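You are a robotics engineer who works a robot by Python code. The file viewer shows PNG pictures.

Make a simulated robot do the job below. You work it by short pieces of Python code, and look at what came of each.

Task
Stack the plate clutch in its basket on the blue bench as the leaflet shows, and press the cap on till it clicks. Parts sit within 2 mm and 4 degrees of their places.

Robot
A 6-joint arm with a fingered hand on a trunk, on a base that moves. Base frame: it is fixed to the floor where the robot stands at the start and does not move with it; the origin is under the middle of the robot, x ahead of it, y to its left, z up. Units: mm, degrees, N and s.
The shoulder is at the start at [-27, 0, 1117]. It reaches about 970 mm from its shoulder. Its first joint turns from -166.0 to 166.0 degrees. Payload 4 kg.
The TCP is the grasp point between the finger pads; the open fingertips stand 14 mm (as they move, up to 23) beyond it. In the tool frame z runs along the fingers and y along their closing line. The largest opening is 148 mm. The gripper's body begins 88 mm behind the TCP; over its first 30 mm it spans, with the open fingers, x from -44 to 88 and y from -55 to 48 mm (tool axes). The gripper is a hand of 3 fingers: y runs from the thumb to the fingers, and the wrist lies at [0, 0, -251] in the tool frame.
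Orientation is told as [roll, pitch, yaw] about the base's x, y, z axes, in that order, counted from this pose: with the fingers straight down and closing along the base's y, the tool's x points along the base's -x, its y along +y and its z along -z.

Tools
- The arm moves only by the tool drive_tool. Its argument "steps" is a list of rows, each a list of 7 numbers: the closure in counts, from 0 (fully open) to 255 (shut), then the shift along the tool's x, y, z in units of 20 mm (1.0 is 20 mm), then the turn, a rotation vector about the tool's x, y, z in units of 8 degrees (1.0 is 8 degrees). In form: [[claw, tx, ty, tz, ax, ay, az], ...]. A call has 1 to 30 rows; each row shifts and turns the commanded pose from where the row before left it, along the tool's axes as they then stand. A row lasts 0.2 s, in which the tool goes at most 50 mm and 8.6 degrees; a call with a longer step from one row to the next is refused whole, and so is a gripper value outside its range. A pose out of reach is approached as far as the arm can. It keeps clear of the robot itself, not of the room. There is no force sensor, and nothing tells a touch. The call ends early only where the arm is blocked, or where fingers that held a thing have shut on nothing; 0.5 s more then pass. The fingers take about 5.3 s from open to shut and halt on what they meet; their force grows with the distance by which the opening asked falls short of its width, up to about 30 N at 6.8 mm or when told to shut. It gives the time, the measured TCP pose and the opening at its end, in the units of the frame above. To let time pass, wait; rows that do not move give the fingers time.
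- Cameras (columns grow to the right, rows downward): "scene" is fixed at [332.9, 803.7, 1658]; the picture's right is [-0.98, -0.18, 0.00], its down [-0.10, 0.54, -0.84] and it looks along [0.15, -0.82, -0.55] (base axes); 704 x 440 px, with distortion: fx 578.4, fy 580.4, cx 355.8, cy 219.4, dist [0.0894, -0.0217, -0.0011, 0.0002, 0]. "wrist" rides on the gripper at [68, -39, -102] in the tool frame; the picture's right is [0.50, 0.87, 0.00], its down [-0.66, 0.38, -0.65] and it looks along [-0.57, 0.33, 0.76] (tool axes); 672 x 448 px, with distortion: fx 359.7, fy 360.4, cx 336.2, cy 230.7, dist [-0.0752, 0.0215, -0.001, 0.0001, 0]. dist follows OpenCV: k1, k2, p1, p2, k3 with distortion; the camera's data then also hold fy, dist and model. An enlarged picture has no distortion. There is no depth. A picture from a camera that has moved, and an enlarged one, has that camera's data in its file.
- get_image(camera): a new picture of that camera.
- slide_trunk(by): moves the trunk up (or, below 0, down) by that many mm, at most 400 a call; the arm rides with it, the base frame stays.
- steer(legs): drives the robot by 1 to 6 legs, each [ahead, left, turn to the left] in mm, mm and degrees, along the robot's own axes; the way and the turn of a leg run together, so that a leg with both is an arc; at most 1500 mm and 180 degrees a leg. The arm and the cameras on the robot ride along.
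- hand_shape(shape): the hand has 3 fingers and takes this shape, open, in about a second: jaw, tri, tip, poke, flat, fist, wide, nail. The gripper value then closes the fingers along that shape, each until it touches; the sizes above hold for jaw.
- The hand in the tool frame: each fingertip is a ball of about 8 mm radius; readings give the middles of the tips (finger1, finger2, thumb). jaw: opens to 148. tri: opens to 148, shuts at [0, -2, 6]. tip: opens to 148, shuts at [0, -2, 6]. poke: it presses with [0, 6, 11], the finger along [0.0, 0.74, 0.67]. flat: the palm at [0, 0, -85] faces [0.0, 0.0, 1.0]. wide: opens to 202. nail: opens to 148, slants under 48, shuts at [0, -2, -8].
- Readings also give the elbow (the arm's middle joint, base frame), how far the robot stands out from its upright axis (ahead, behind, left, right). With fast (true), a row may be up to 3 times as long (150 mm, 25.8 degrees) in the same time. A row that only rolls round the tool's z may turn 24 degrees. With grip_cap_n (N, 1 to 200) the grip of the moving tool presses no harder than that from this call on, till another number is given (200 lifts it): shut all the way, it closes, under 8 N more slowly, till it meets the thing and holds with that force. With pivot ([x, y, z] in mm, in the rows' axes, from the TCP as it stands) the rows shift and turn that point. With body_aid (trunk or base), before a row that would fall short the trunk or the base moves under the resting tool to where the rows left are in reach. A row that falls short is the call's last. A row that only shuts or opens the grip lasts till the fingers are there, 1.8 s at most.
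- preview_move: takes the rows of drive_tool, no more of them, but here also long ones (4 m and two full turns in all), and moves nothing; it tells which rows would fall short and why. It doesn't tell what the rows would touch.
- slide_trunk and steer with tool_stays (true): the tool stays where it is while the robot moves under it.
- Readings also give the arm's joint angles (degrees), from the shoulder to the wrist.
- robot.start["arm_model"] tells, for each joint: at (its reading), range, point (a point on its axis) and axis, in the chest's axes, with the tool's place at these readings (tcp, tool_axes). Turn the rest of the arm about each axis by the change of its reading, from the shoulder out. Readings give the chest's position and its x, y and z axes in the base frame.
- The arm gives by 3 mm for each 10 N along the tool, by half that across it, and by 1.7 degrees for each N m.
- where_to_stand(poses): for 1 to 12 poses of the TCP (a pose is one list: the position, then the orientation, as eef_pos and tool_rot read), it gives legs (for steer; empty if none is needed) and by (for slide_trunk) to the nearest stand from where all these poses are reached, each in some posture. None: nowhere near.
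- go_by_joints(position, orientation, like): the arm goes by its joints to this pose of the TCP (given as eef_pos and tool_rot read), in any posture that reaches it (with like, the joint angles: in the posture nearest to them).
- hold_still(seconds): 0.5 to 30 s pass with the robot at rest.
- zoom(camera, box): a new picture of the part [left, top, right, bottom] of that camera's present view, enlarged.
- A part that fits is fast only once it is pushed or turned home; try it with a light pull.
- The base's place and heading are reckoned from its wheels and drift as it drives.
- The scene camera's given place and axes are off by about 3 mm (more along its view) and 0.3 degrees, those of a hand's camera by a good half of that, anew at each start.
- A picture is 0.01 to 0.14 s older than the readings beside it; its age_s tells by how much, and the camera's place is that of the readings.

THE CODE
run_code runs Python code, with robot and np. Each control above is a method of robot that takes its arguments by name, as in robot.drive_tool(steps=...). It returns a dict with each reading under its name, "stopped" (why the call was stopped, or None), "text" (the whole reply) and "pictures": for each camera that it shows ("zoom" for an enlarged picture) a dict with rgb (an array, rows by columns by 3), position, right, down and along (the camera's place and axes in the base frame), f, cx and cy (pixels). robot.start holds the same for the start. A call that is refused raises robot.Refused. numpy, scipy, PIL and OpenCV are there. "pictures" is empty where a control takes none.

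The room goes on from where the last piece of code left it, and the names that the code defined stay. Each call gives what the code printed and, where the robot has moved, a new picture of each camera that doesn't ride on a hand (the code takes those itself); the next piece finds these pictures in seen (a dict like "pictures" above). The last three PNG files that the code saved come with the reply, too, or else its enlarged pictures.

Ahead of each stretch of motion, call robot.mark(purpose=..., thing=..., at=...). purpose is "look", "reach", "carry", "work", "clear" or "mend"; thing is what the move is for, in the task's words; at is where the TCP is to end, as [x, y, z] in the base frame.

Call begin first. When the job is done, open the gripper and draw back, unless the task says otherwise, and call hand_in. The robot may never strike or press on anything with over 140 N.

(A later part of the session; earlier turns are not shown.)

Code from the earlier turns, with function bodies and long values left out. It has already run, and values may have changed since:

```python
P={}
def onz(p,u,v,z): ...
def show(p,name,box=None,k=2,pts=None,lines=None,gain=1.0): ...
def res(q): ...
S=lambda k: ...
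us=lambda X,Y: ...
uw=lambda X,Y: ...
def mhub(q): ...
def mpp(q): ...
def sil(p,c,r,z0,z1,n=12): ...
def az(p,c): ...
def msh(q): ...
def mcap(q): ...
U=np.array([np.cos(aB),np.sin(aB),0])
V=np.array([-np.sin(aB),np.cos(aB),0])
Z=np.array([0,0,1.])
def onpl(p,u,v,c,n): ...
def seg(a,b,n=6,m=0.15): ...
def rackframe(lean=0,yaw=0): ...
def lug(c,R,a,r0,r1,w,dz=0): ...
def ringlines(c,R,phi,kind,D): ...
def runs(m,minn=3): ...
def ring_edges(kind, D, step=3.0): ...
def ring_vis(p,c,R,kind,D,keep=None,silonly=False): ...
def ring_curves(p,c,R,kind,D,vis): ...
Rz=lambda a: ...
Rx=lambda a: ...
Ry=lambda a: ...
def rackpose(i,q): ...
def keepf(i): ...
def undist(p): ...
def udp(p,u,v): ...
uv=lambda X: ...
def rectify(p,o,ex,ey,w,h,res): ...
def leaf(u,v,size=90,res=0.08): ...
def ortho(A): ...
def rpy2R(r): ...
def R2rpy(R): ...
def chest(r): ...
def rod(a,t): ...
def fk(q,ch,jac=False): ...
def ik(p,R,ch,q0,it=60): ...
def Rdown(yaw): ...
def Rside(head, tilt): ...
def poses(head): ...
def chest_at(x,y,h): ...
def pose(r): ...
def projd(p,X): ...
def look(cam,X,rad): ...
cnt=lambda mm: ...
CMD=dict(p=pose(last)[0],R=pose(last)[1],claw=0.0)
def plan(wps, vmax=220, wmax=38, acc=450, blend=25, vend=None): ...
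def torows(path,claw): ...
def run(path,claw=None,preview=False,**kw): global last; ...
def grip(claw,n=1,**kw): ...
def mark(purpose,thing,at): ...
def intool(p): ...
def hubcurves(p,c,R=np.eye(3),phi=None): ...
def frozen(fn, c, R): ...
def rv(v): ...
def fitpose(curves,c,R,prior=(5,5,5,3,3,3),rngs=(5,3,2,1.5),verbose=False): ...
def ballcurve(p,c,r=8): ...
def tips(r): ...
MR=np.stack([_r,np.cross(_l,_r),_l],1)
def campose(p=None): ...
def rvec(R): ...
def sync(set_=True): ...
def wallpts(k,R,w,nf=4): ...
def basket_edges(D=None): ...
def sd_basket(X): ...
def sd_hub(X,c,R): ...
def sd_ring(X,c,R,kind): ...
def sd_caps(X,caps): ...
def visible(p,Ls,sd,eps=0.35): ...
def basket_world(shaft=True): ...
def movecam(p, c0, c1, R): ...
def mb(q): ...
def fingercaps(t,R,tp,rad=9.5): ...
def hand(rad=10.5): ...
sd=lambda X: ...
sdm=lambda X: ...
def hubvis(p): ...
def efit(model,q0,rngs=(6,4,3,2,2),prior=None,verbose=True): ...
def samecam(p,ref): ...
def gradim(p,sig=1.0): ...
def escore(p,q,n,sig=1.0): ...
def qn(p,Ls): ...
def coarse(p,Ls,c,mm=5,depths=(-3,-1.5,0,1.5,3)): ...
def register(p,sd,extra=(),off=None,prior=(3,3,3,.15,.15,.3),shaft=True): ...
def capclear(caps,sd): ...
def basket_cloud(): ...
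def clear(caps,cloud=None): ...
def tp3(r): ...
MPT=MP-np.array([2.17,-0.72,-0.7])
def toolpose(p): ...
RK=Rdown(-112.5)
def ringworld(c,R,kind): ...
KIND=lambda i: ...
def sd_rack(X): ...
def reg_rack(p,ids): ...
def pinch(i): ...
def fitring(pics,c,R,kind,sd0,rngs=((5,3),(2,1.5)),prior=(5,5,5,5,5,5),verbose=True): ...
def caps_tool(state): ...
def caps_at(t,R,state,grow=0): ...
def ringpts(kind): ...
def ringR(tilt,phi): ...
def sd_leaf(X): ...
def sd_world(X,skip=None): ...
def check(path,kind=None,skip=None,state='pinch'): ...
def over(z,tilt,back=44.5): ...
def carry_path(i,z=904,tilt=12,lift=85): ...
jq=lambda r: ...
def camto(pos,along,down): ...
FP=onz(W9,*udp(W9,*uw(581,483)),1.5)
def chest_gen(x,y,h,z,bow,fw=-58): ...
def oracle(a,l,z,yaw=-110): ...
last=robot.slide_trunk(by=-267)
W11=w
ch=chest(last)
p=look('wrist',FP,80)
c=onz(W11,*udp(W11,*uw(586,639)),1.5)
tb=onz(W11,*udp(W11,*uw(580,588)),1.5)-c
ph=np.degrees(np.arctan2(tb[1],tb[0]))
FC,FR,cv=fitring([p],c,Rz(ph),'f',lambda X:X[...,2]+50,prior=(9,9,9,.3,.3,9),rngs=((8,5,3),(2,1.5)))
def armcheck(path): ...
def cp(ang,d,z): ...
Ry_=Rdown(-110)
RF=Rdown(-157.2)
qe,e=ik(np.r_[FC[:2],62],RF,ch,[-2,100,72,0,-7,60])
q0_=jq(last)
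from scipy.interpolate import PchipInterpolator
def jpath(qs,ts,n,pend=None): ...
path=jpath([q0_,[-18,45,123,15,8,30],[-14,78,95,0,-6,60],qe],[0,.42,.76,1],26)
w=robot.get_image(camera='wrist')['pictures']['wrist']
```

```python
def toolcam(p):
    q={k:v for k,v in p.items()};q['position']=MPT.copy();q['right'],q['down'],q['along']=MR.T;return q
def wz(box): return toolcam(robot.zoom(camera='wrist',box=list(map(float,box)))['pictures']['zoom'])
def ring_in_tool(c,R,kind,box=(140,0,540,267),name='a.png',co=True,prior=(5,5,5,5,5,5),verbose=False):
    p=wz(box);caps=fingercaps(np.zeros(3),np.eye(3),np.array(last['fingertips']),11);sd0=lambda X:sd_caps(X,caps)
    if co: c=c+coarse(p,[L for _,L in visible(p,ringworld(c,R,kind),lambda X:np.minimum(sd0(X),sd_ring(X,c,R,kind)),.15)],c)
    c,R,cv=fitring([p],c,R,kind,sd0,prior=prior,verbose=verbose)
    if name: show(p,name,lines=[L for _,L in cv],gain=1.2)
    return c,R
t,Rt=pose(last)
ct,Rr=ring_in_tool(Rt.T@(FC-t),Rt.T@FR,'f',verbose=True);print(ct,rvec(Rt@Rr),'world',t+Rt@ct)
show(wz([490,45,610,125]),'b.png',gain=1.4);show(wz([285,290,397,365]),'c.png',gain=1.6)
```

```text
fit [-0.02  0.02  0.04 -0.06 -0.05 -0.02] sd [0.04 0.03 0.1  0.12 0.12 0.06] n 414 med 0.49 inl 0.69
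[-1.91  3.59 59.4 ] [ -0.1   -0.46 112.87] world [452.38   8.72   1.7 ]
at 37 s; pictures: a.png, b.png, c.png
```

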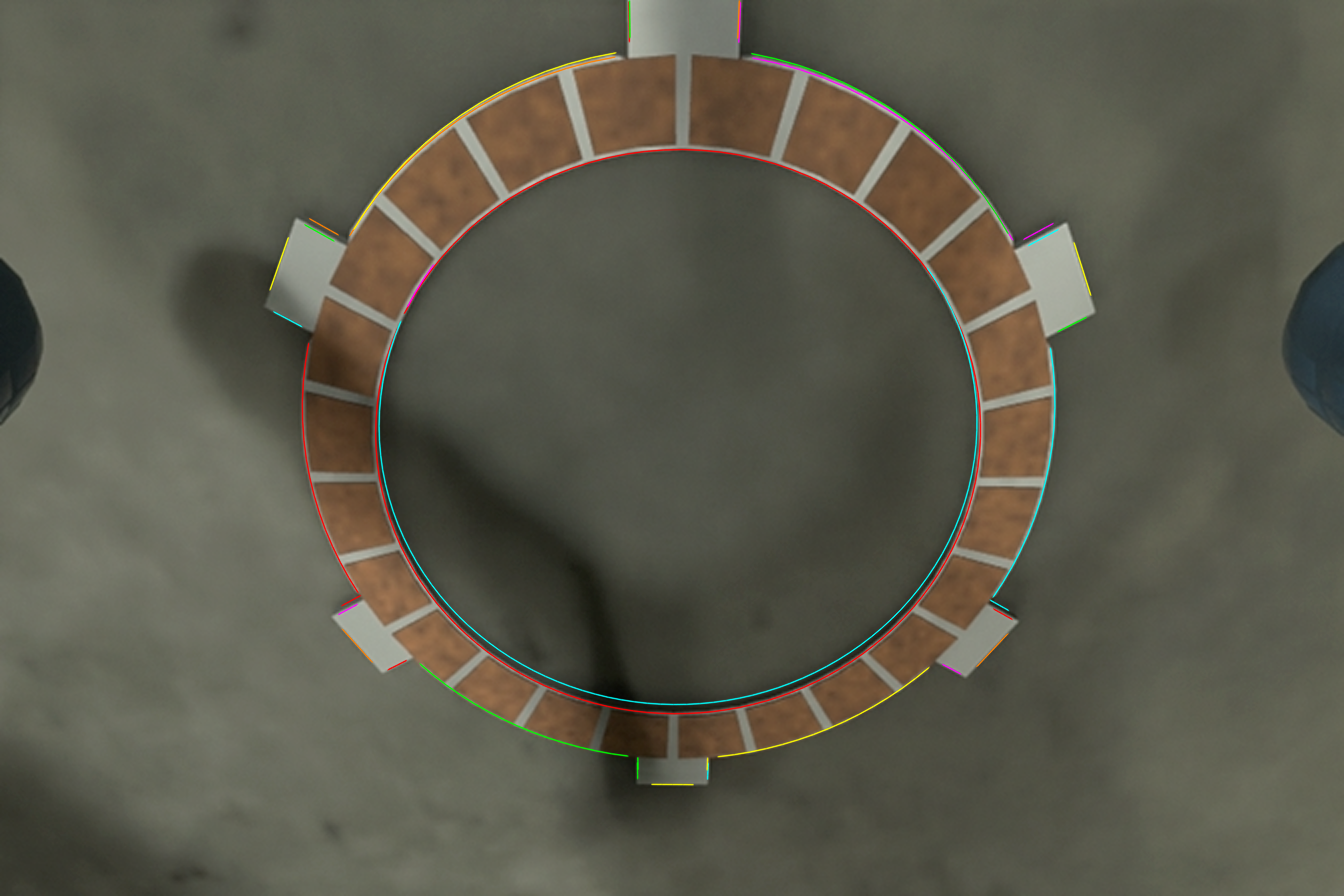

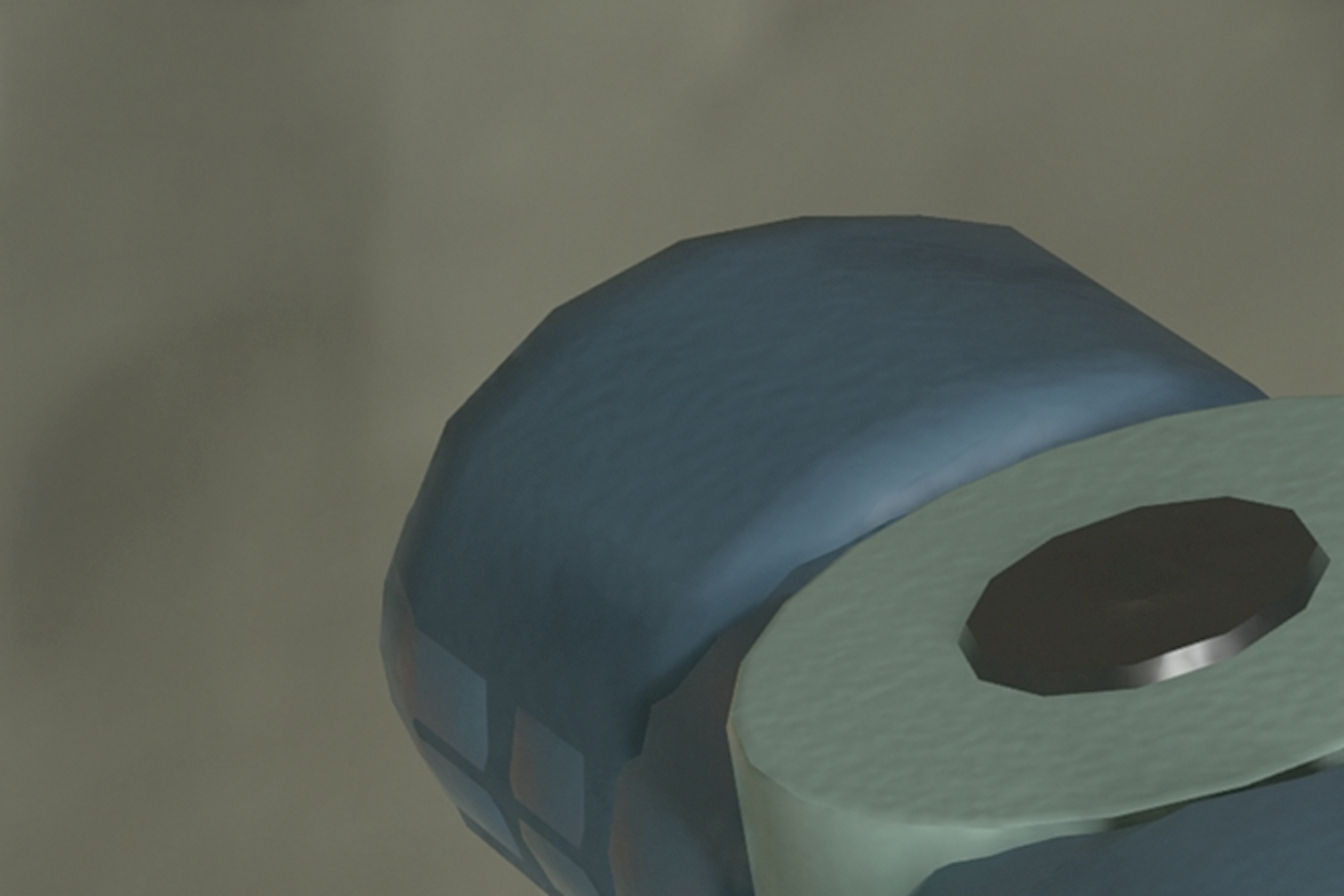

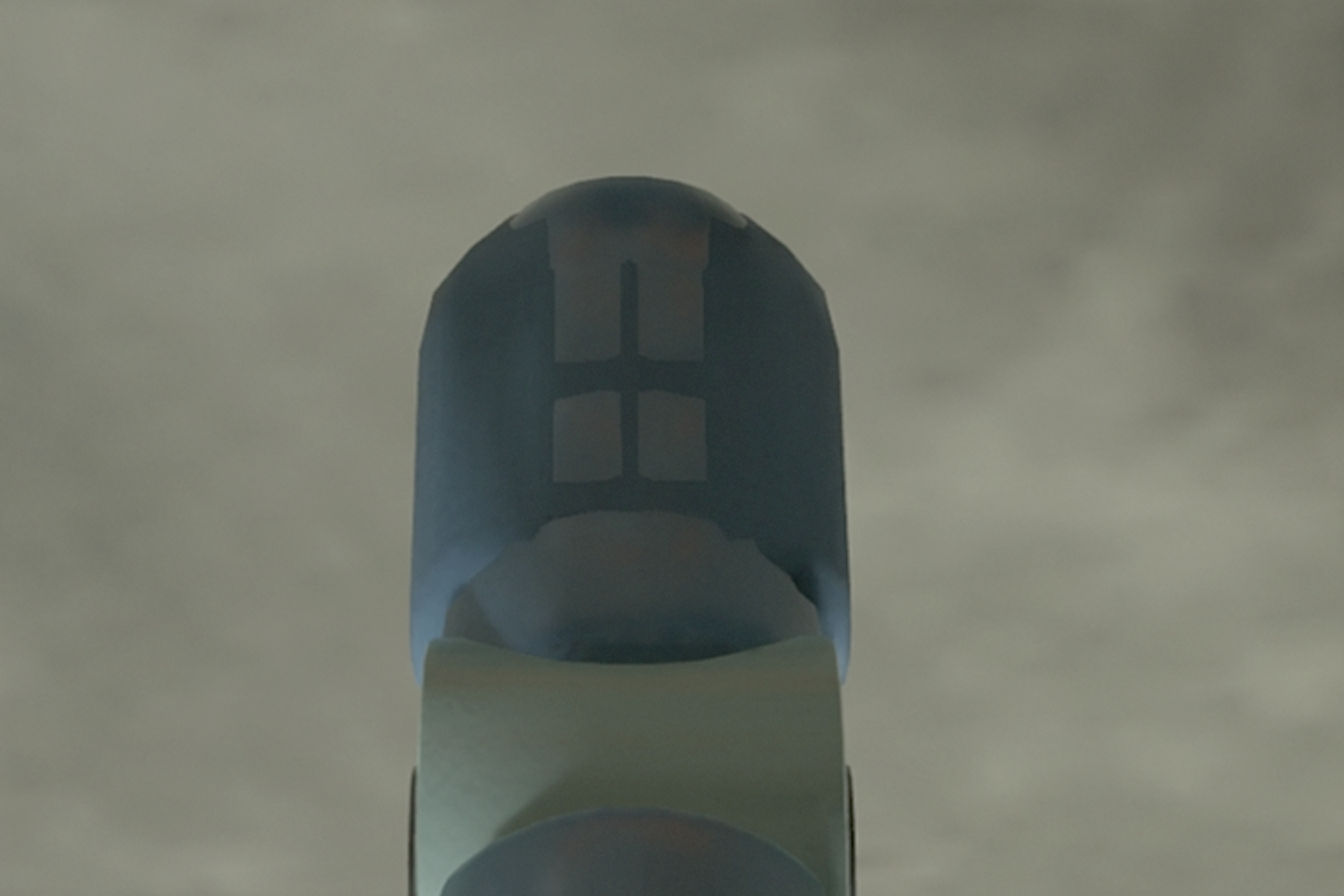

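```python
Rn=rv([-0.05,-0.36,-0.22])@CMD['R'];T=CMD['p']+Rt@ct;T[2]=CMD['p'][2]-48.2
path=plan([(T+16*Z,Rn,70),(T,Rn,20)],blend=6);run(path,cnt(131));print(last['joint angles']);sync(False)
t,Rt=pose(last);ct,Rr=ring_in_tool(np.array([0,0,12.7]),Rr,'f',box=(90,0,590,333));print(ct,Rr[:,2]*57.3,np.degrees(np.arctan2(Rr[1,0],Rr[0,0])))
```

```text
rows 7 t 39.2 pos [452.9   7.8  13.2] err [ 0.14 -1.59 -0.6 ] rot err [0.09 0.27 0.02] open 130.6 [[63.4, 36.5, 5.4], [-63.8, 36.6, 6.2], [0.0, -74.0, 6.2]]
[-0.8, 109.7, 0.0, 57.6, 2.3, -1.4, 59.4]
cam-based pose [452.47   8.13  13.87] vs cmd [-0.29 -1.26  0.07] [0.18 0.25 0.06] vs reading [-0.43  0.33  0.67] [ 0.09 -0.02  0.04]
[-0.24 -0.03 12.28] [ -0.2   -0.03 -57.3 ] -90.287046155974
at 39 s; pictures: scene, a.png
```

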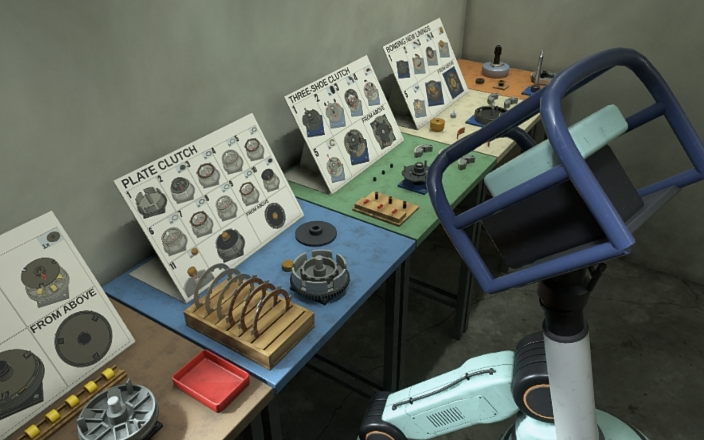

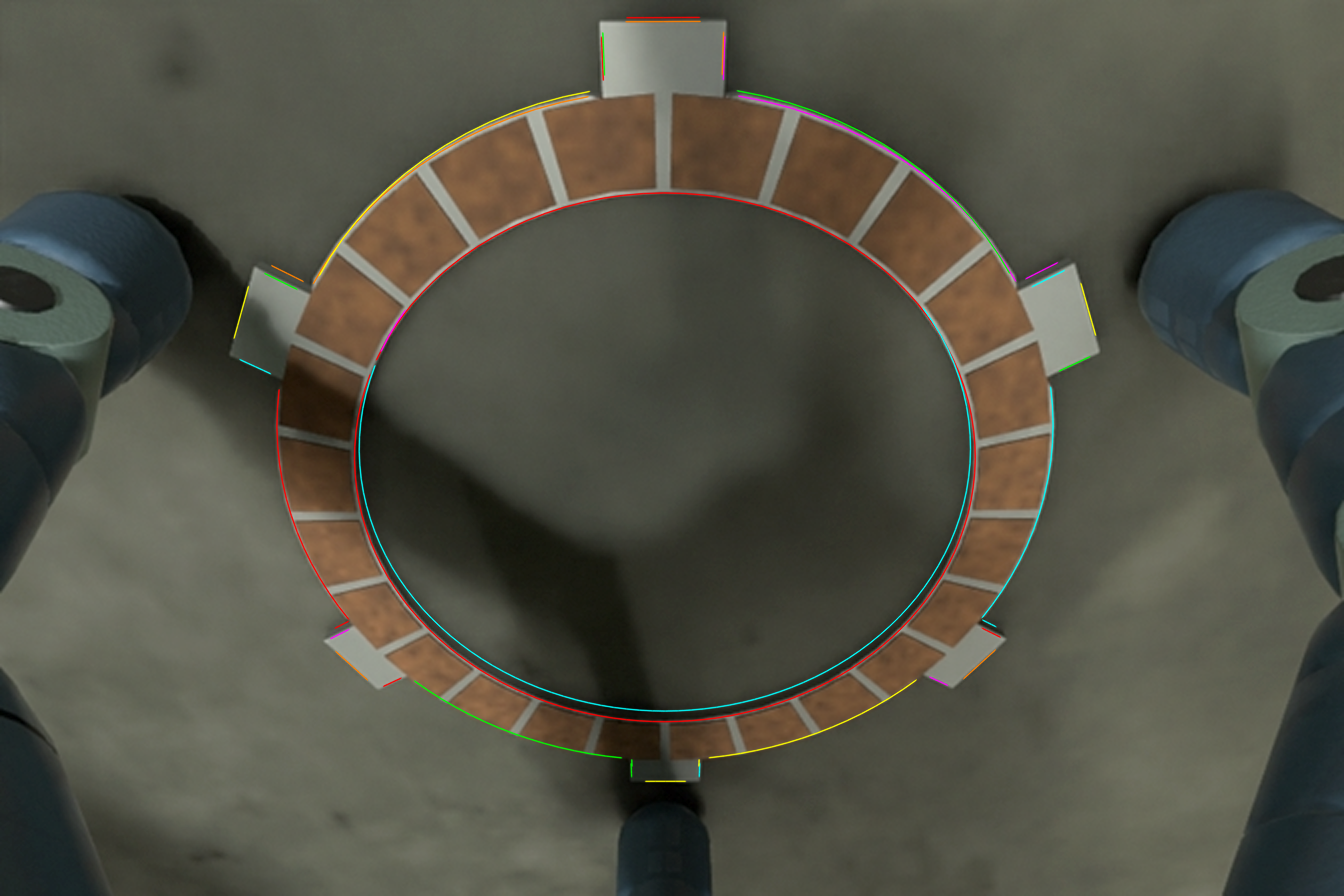

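```python
def inhand(name='a.png'):
    global ct,Rr
    ct,Rr=ring_in_tool(ct,Rr,'f',box=(90,0,590,333),name=name);print('plate in tool',ct,Rr[:2,2]*57.3,np.degrees(np.arctan2(Rr[1,0],Rr[0,0])).round(2))
grip(255,1,grip_cap_n=8);inhand('a.png')
run(plan([(CMD['p']+10*Z,CMD['R'],25)]));inhand('b.png')
```

```text
rows 1 t 40.9 pos [453.9   7.2  16.2] err [ 1.14 -2.19  2.4 ] rot err [0.07 0.04 0.02] open 103.3 [[49.6, 27.8, 6.3], [-51.3, 28.9, 5.6], [0.2, -58.9, 5.3]]
plate in tool [-1.07 -2.38 14.22] [-0.19  0.31] -89.58
rows 3 t 41.8 pos [452.7   9.3  23.8] err [-0.06 -0.09 -0.  ] rot err [0.13 0.18 0.02] open 99.7 [[49.7, 27.0, 6.4], [-51.0, 27.9, 5.8], [0.3, -60.8, 5.6]]
plate in tool [-1.18 -3.19 14.66] [-0.08  0.33] -89.46
at 42 s; pictures: scene, a.png, b.png
```

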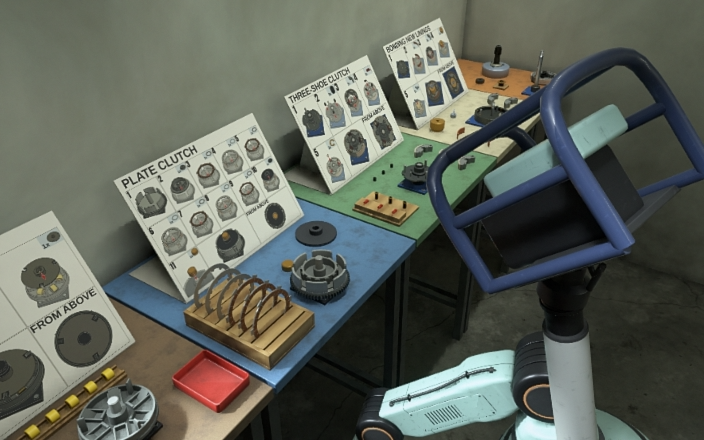

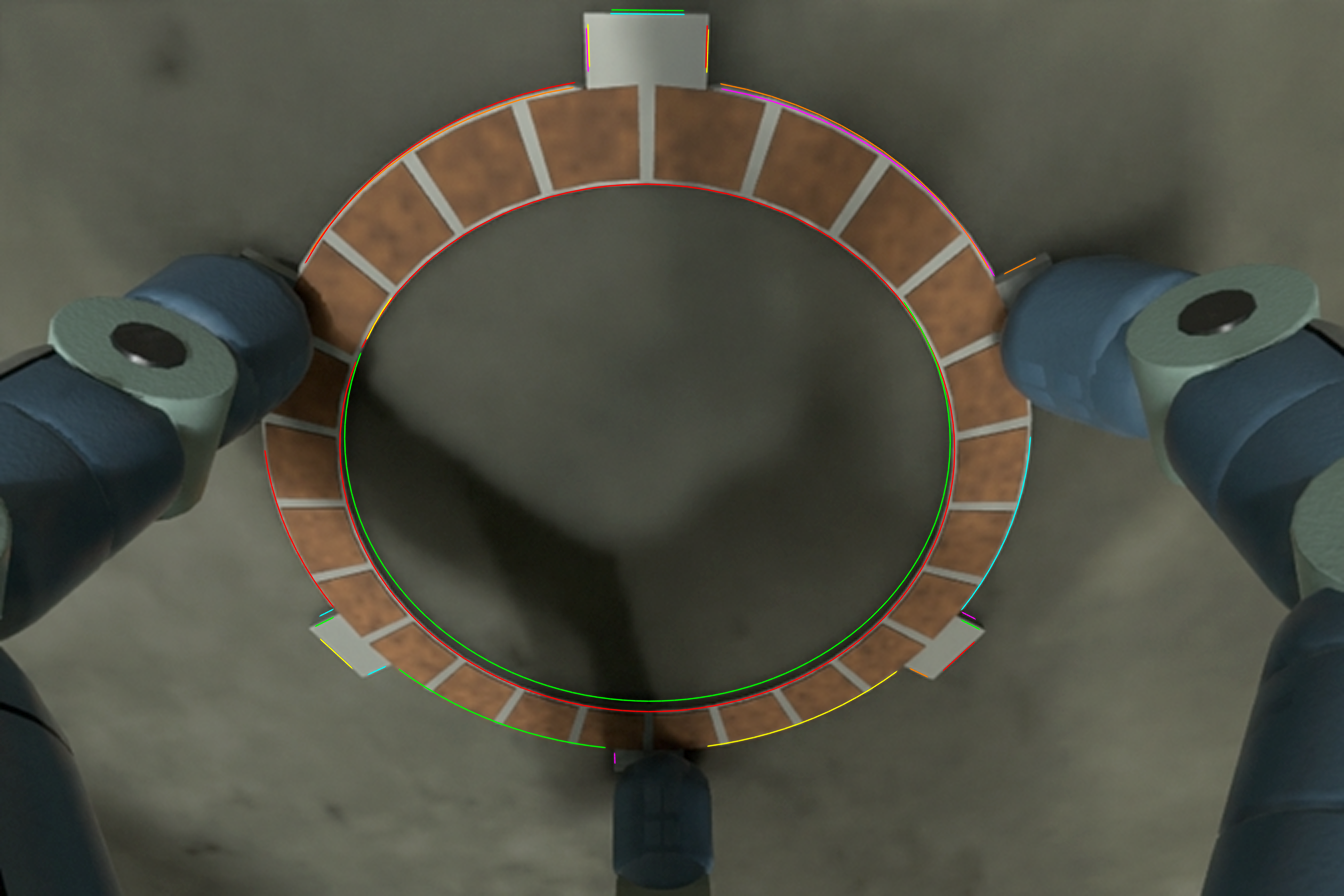

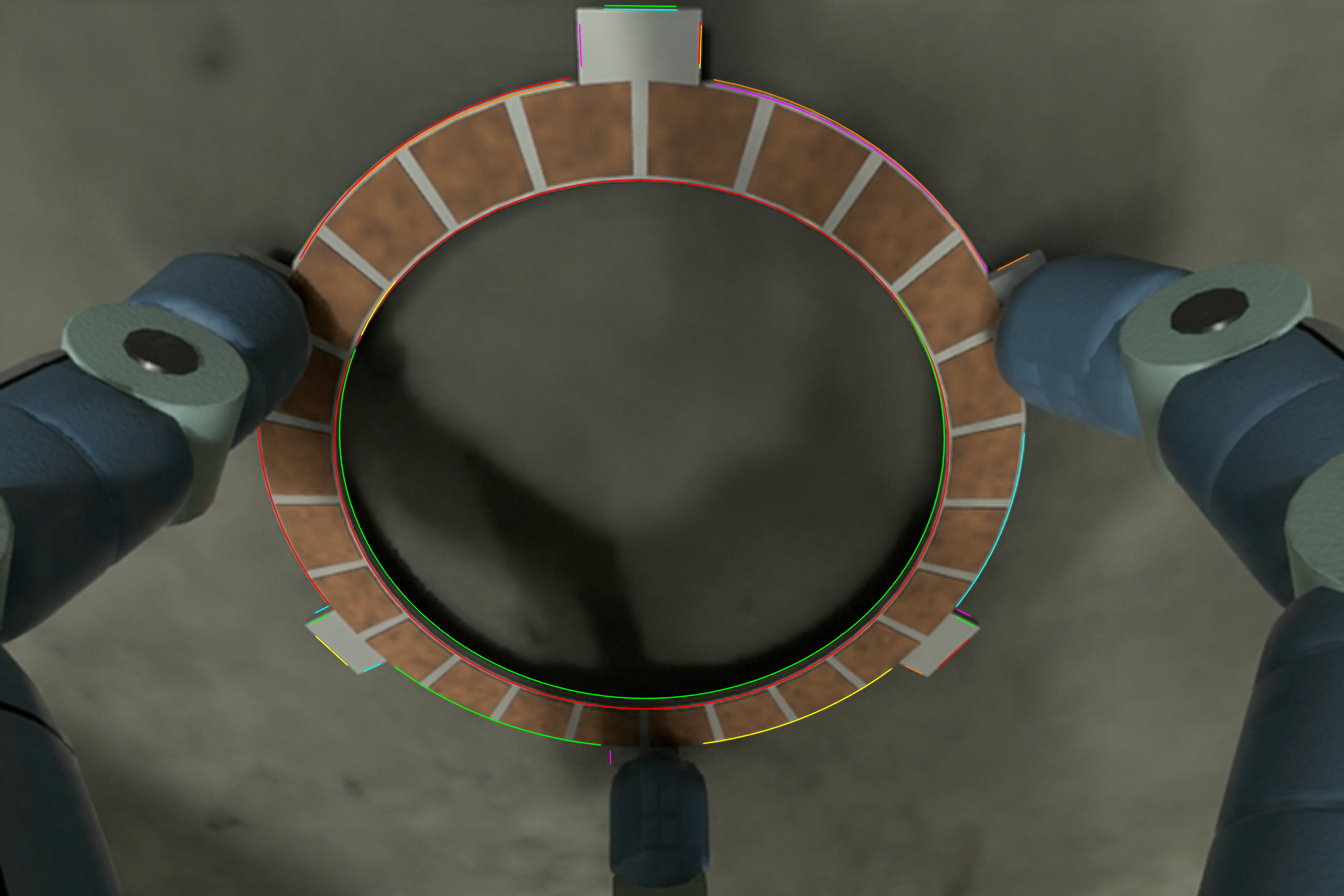

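```python
def wait(s):
    global last
    last=robot.hold_still(seconds=s);print('t',last['time_s'],'open',last['opening'],last['fingertips'])
wait(2);inhand('a.png');wait(4);inhand('b.png')
show(wz([100,70,240,163]),'c.png',gain=1.6)
```

```text
t 43.8 open 99.7 [[49.7, 27.0, 6.4], [-51.0, 27.9, 5.8], [0.3, -60.8, 5.6]]
plate in tool [-1.18 -3.19 14.67] [-0.07  0.31] -89.46
t 47.8 open 99.7 [[49.7, 27.0, 6.4], [-51.0, 27.9, 5.8], [0.3, -60.8, 5.6]]
plate in tool [-1.18 -3.19 14.65] [-0.08  0.32] -89.46
at 48 s; pictures: scene, a.png, b.png, c.png
```

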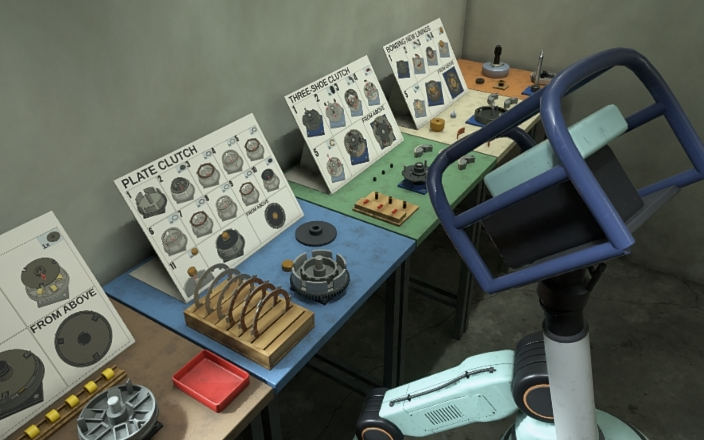

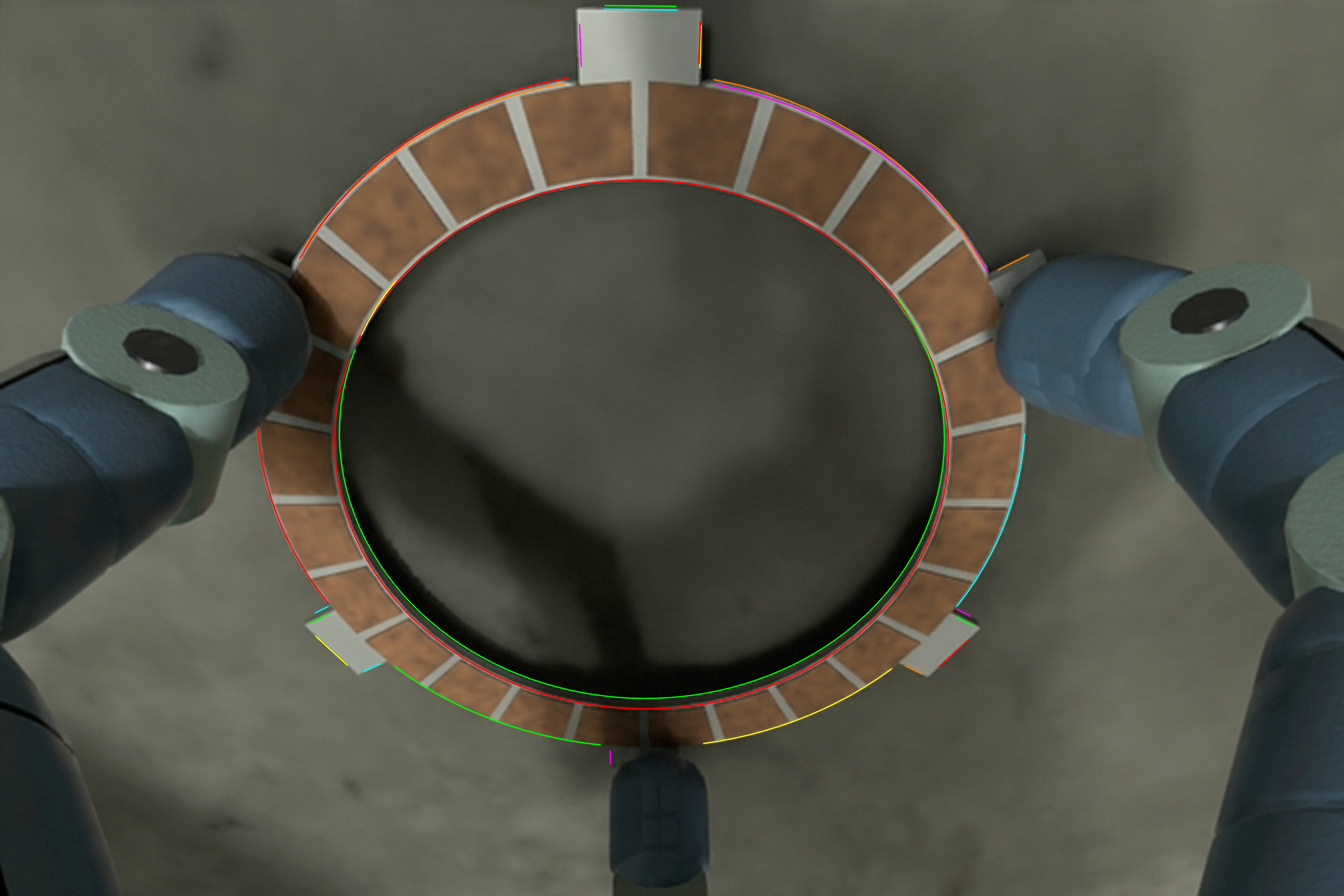

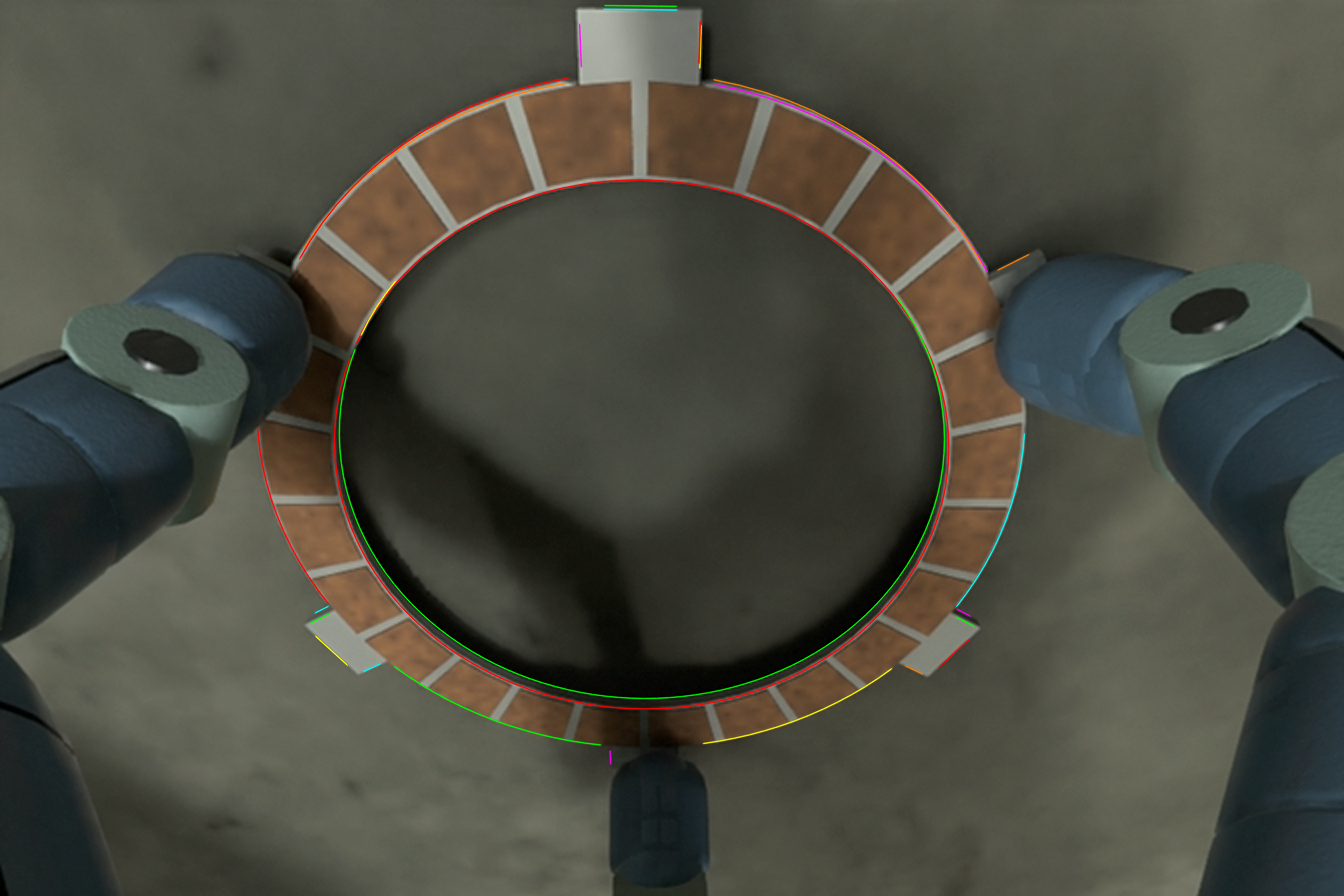

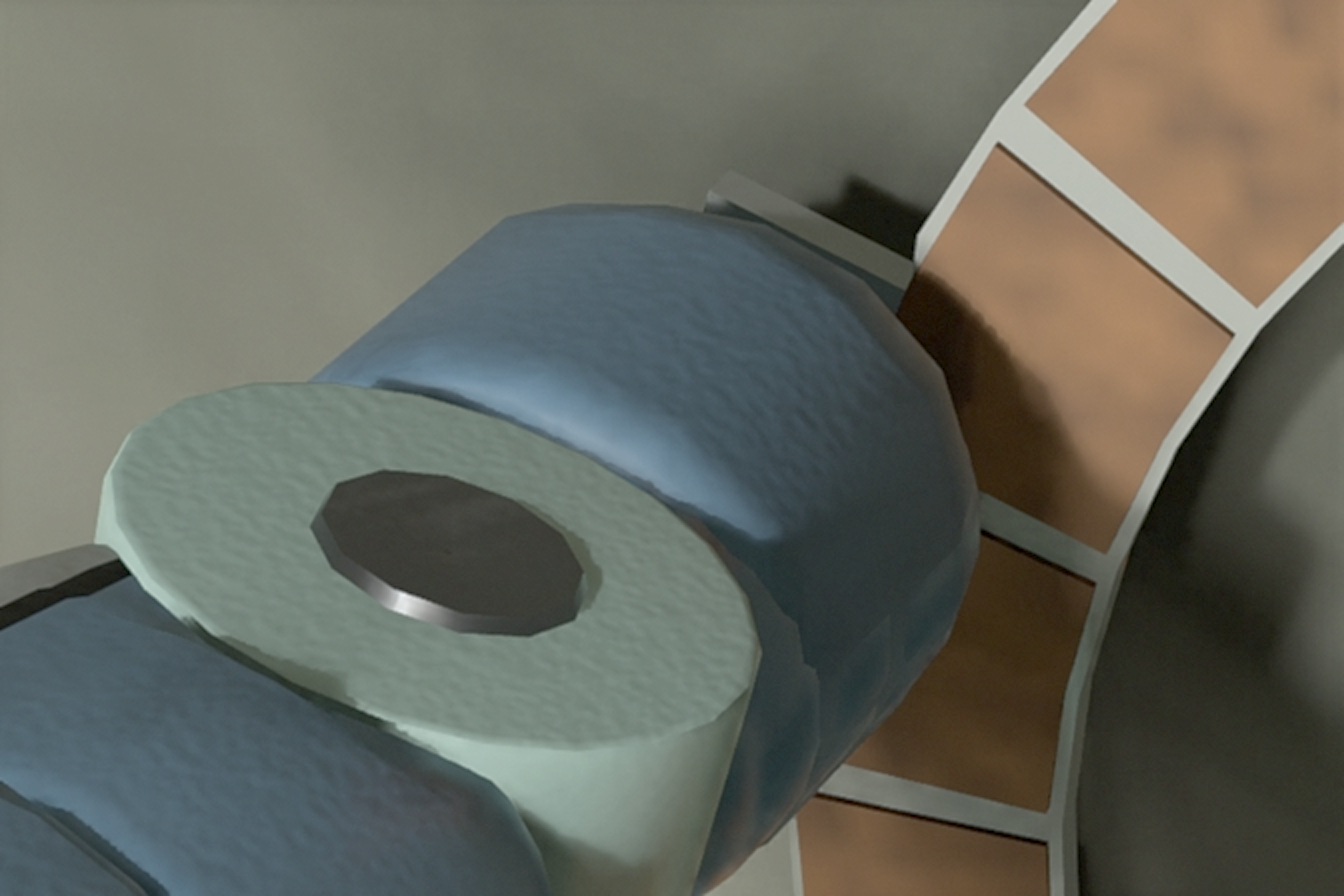

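```python
ch=chest(last);q0_=jq(last)
Tup=400*U+300*V+722*Z;qe,e=ik(Tup,Rdown(-135),ch,[-18,10,130,0,30,40]);print(qe,e)
path=jpath([q0_,[-2,99,75,2,-7,59],[-14,78,95,0,-6,58],[-18,40,123,-4,10,52],qe],[0,.1,.3,.67,1],30);armcheck(path[::2]);print([round(float(np.degrees(np.arccos(-R[2,2]))),1) for _,R in path]);run(path,preview=True)
```

```text
[-22.76  -2.07 128.69  -8.27  40.7   66.85] 0.0027603593075452835
[414. 182.  25.] [ -1. 108.  61.   2.  -3.  60.] 0.0 elbow [395. 174. 623.] to edge 185
[410. 182.  38.] [ -1. 105.  66.   2.  -5.  60.] 0.0 elbow [404. 178. 636.] to edge 169
[406. 187.  68.] [ -2. 100.  74.   2.  -7.  59.] 0.0 elbow [420. 188. 667.] to edge 137
[407. 224. 118.] [-6. 91. 83.  2. -7. 59.] 0.0 elbow [433. 219. 715.] to edge 102
[407. 282. 174.] [-12.  83.  91.   1.  -6.  58.] 0.0 elbow [432. 261. 772.] to edge 97
[413. 308. 231.] [-15.  74.  98.  -0.  -6.  58.] 0.0 elbow [433. 277. 828.] to edge 100
[406. 311. 285.] [-16.  66. 106.  -1.  -3.  56.] 0.0 elbow [431. 279. 882.] to edge 128
[393. 305. 338.] [-16.  58. 113.  -2.   0.  54.] 0.0 elbow [423. 276. 934.] to edge 171
[384. 300. 392.] [-17.  50. 119.  -3.   5.  53.] 0.0 elbow [410. 267. 986.] to edge 221
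[389. 303. 448.] [-18.  41. 123.  -4.  10.  52.] 0.0 elbow [ 389.  254. 1039.] to edge 277
[402. 313. 509.] [-19.  31. 125.  -5.  15.  53.] 0.0 elbow [ 359.  235. 1090.] to edge 337
[407. 315. 573.] [-20.  21. 127.  -6.  22.  56.] 0.0 elbow [ 321.  208. 1137.] to edge 397
[407. 312. 641.] [-21.  11. 128.  -7.  30.  60.] 0.0 elbow [ 275.  174. 1177.] to edge 455
[403. 305. 692.] [-22.   3. 129.  -8.  37.  64.] 0.0 elbow [ 237.  145. 1200.] to edge 495
[400. 301. 719.] [-23.  -2. 129.  -8.  40.  67.] 0.0 elbow [ 217.  129. 1209.] to edge 514
[0.2, 0.1, 0.2, 0.4, 0.9, 1.7, 2.2, 2.6, 3.1, 3.4, 3.6, 3.9, 4.4, 5.2, 6.2, 7.1, 7.8, 8.0, 7.5, 6.5, 5.6, 4.9, 4.1, 3.3, 2.5, 1.7, 1.0, 0.5, 0.1, 0.0]
30 would fall short: row 4, 16 (row 4: the arm would meet the robot's body; short by 10.0 mm and 0.0 degrees; another posture of the arm reaches the last pose; with body_aid the robot looks for a place from which the rows are in reach)
fingertips at the last pose, as now bent (base frame): [[540.0, 136.0, 716.0], [470.0, 65.0, 716.0], [444.0, 163.0, 716.0]]
at 48 s; pictures: scene
```

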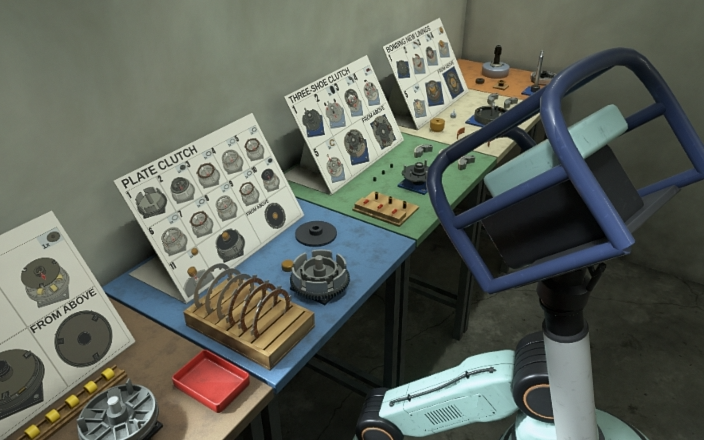

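```python
path=jpath([q0_,[-1.5,103.5,66.5,2,-4,59.5],[-3,97,75,2,-6,59],[-14,77.5,94,0,-4.5,58],[-18,43,121,-3,9,54],qe],[0,.05,.11,.3,.65,1],30);armcheck(path[::2]);print([round(float(np.degrees(np.arccos(-R[2,2]))),1) for _,R in path]);run(path,preview=True)
```

```text
[415. 182.  25.] [ -1. 108.  61.   2.  -3.  60.] 0.0 elbow [395. 174. 623.] to edge 185
[418. 186.  38.] [ -1. 105.  65.   2.  -4.  60.] 0.0 elbow [403. 179. 636.] to edge 169
[424. 199.  73.] [-3. 99. 73.  2. -6. 59.] 0.0 elbow [422. 193. 671.] to edge 133
[425. 237. 125.] [-7. 90. 82.  2. -6. 59.] 0.0 elbow [434. 224. 723.] to edge 98
[419. 289. 179.] [-12.  82.  90.   1.  -5.  58.] 0.0 elbow [433. 262. 777.] to edge 96
[419. 311. 233.] [-15.  74.  97.  -0.  -4.  58.] 0.0 elbow [433. 277. 830.] to edge 101
[409. 313. 285.] [-16.  66. 105.  -1.  -2.  56.] 0.0 elbow [430. 280. 882.] to edge 128
[395. 307. 336.] [-17.  58. 112.  -2.   1.  55.] 0.0 elbow [423. 277. 932.] to edge 169
[387. 304. 389.] [-17.  50. 118.  -2.   5.  54.] 0.0 elbow [410. 269. 982.] to edge 218
[394. 310. 444.] [-18.  42. 121.  -3.  10.  54.] 0.0 elbow [ 390.  257. 1035.] to edge 273
[403. 317. 506.] [-19.  32. 124.  -4.  15.  55.] 0.0 elbow [ 361.  237. 1087.] to edge 333
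[407. 318. 571.] [-20.  22. 126.  -5.  22.  58.] 0.0 elbow [ 323.  210. 1135.] to edge 393
[405. 313. 639.] [-21.  11. 128.  -7.  30.  62.] 0.0 elbow [ 277.  176. 1176.] to edge 453
[402. 306. 691.] [-22.   3. 129.  -8.  37.  65.] 0.0 elbow [ 238.  145. 1200.] to edge 495
[400. 301. 719.] [-23.  -2. 129.  -8.  40.  67.] 0.0 elbow [ 217.  129. 1209.] to edge 514
[0.2, 0.2, 0.2, 0.3, 0.4, 0.8, 1.6, 2.3, 3.0, 3.4, 3.7, 4.0, 4.7, 5.6, 6.5, 7.4, 7.9, 7.8, 7.1, 6.4, 5.7, 5.1, 4.4, 3.7, 2.8, 1.9, 1.2, 0.5, 0.1, 0.0]
30 every row is in reach
fingertips at the last pose, as now bent (base frame): [[540.0, 136.0, 716.0], [470.0, 65.0, 716.0], [444.0, 163.0, 716.0]]
at 48 s; pictures: scene
```

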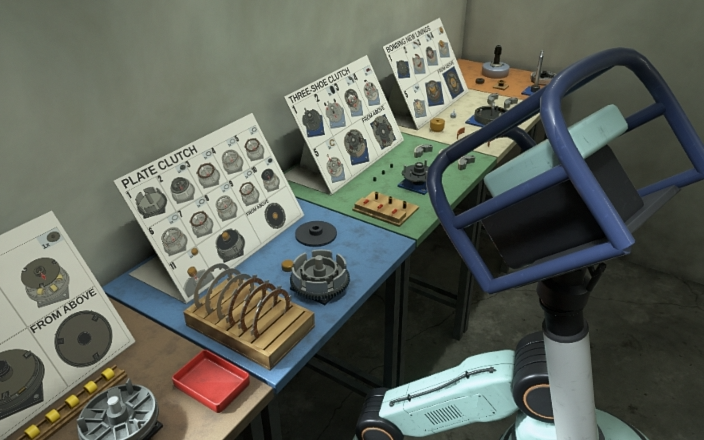

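```python
mark('mend','fallen friction plate',Tup+267*Z)
run(path);print(last['joint angles']);inhand()
```

```text
STOPPED time_s: 49.5
eef_pos: [472.4, 32.8, 94.7]
tool_rot: [-0.9, 0.1, -153.6]
opening: 68.7
shape: jaw
fingertips: [[31.6, 18.3, 6.8], [-33.7, 19.4, 5.5], [0.3, -46.0, 6.0]]
joint angles: [-3.8, 95.0, 0.0, 77.5, 1.9, -6.1, 58.9]
elbow: [474.2, 25.4, 690.7]
joints allow a turn about the tool's z of: [120.0, -230.0]
trunk travel left (down, up): [0.0, 317.0]
robot x, y, heading: [146.8, 36.7, -6.6]
stands out: [407.0, 307.0, 360.0, 260.0]
chest position: [104.6, 41.7, 858.5]
chest axes: [[0.9638, -0.1114, -0.2422], [0.1148, 0.9934, 0.0], [0.2406, -0.0278, 0.9702]]
stopped in row 6: the held thing left the tool; the commanded pose is now the measured one
Traceback (most recent call last):
  File "code64", line 3, in <module>
    run(path);print(last['joint angles']);inhand()
    ~~~^^^^^^
  File "code22", line 45, in run
    if last['stopped']: print('STOPPED',last['text']);CMD.update(p=p,R=R,claw=rows[-1][0]);raise RuntimeError('stopped')
                                                                                           ^^^^^^^^^^^^^^^^^^^^^^^^^^^^^
RuntimeError: stopped
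at 49 s; pictures: scene
```

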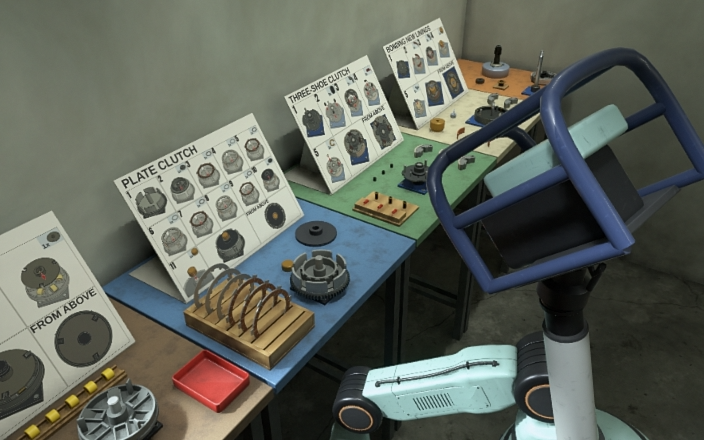

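```python
w=robot.get_image(camera='wrist')['pictures']['wrist'];show(w,'a.png',gain=1.3)
```

```text
at 51 s; pictures: a.png
```

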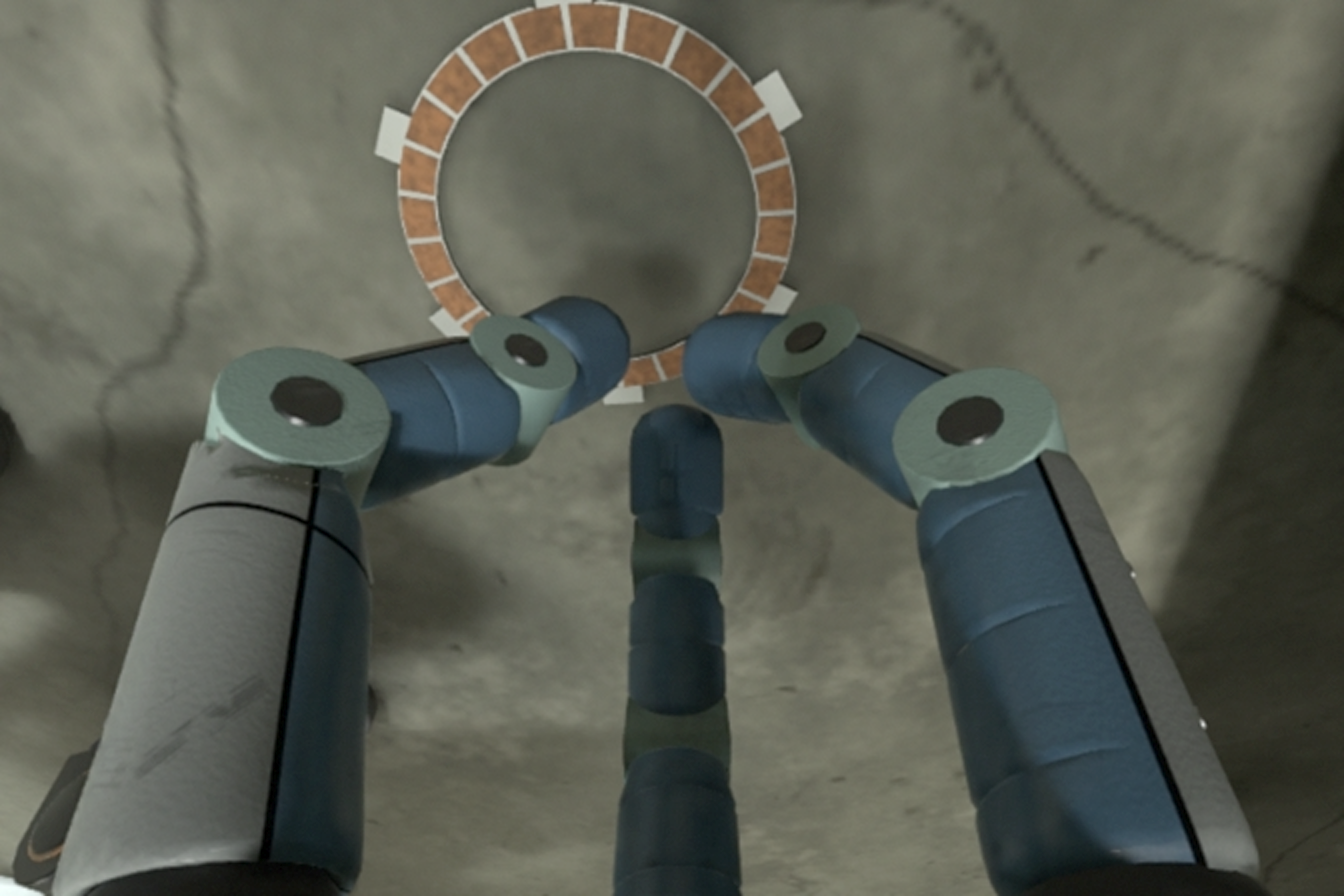

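```python
p=toolcam(P['w7']);tp=P['w7']['tips'];show(p,'a.png',[220,180,480,360],5,lines=[ballcurve(p,t_,8) for t_ in tp],gain=1.6)
ps=S('s7');t7=pinch(0)-np.array([3.29,-1.55,0.83]);show(ps,'b.png',[240,90,460,230],6,lines=[ballcurve(ps,RK@t_+t7,8) for t_ in tp],gain=1.6)
p=toolcam(P['w3_hub']);show(p,'c.png',lines=[ballcurve(p,t_,8) for t_ in P['w3_hub']['tips']],gain=1.6)
```

```text
at 51 s; pictures: a.png, b.png, c.png
```

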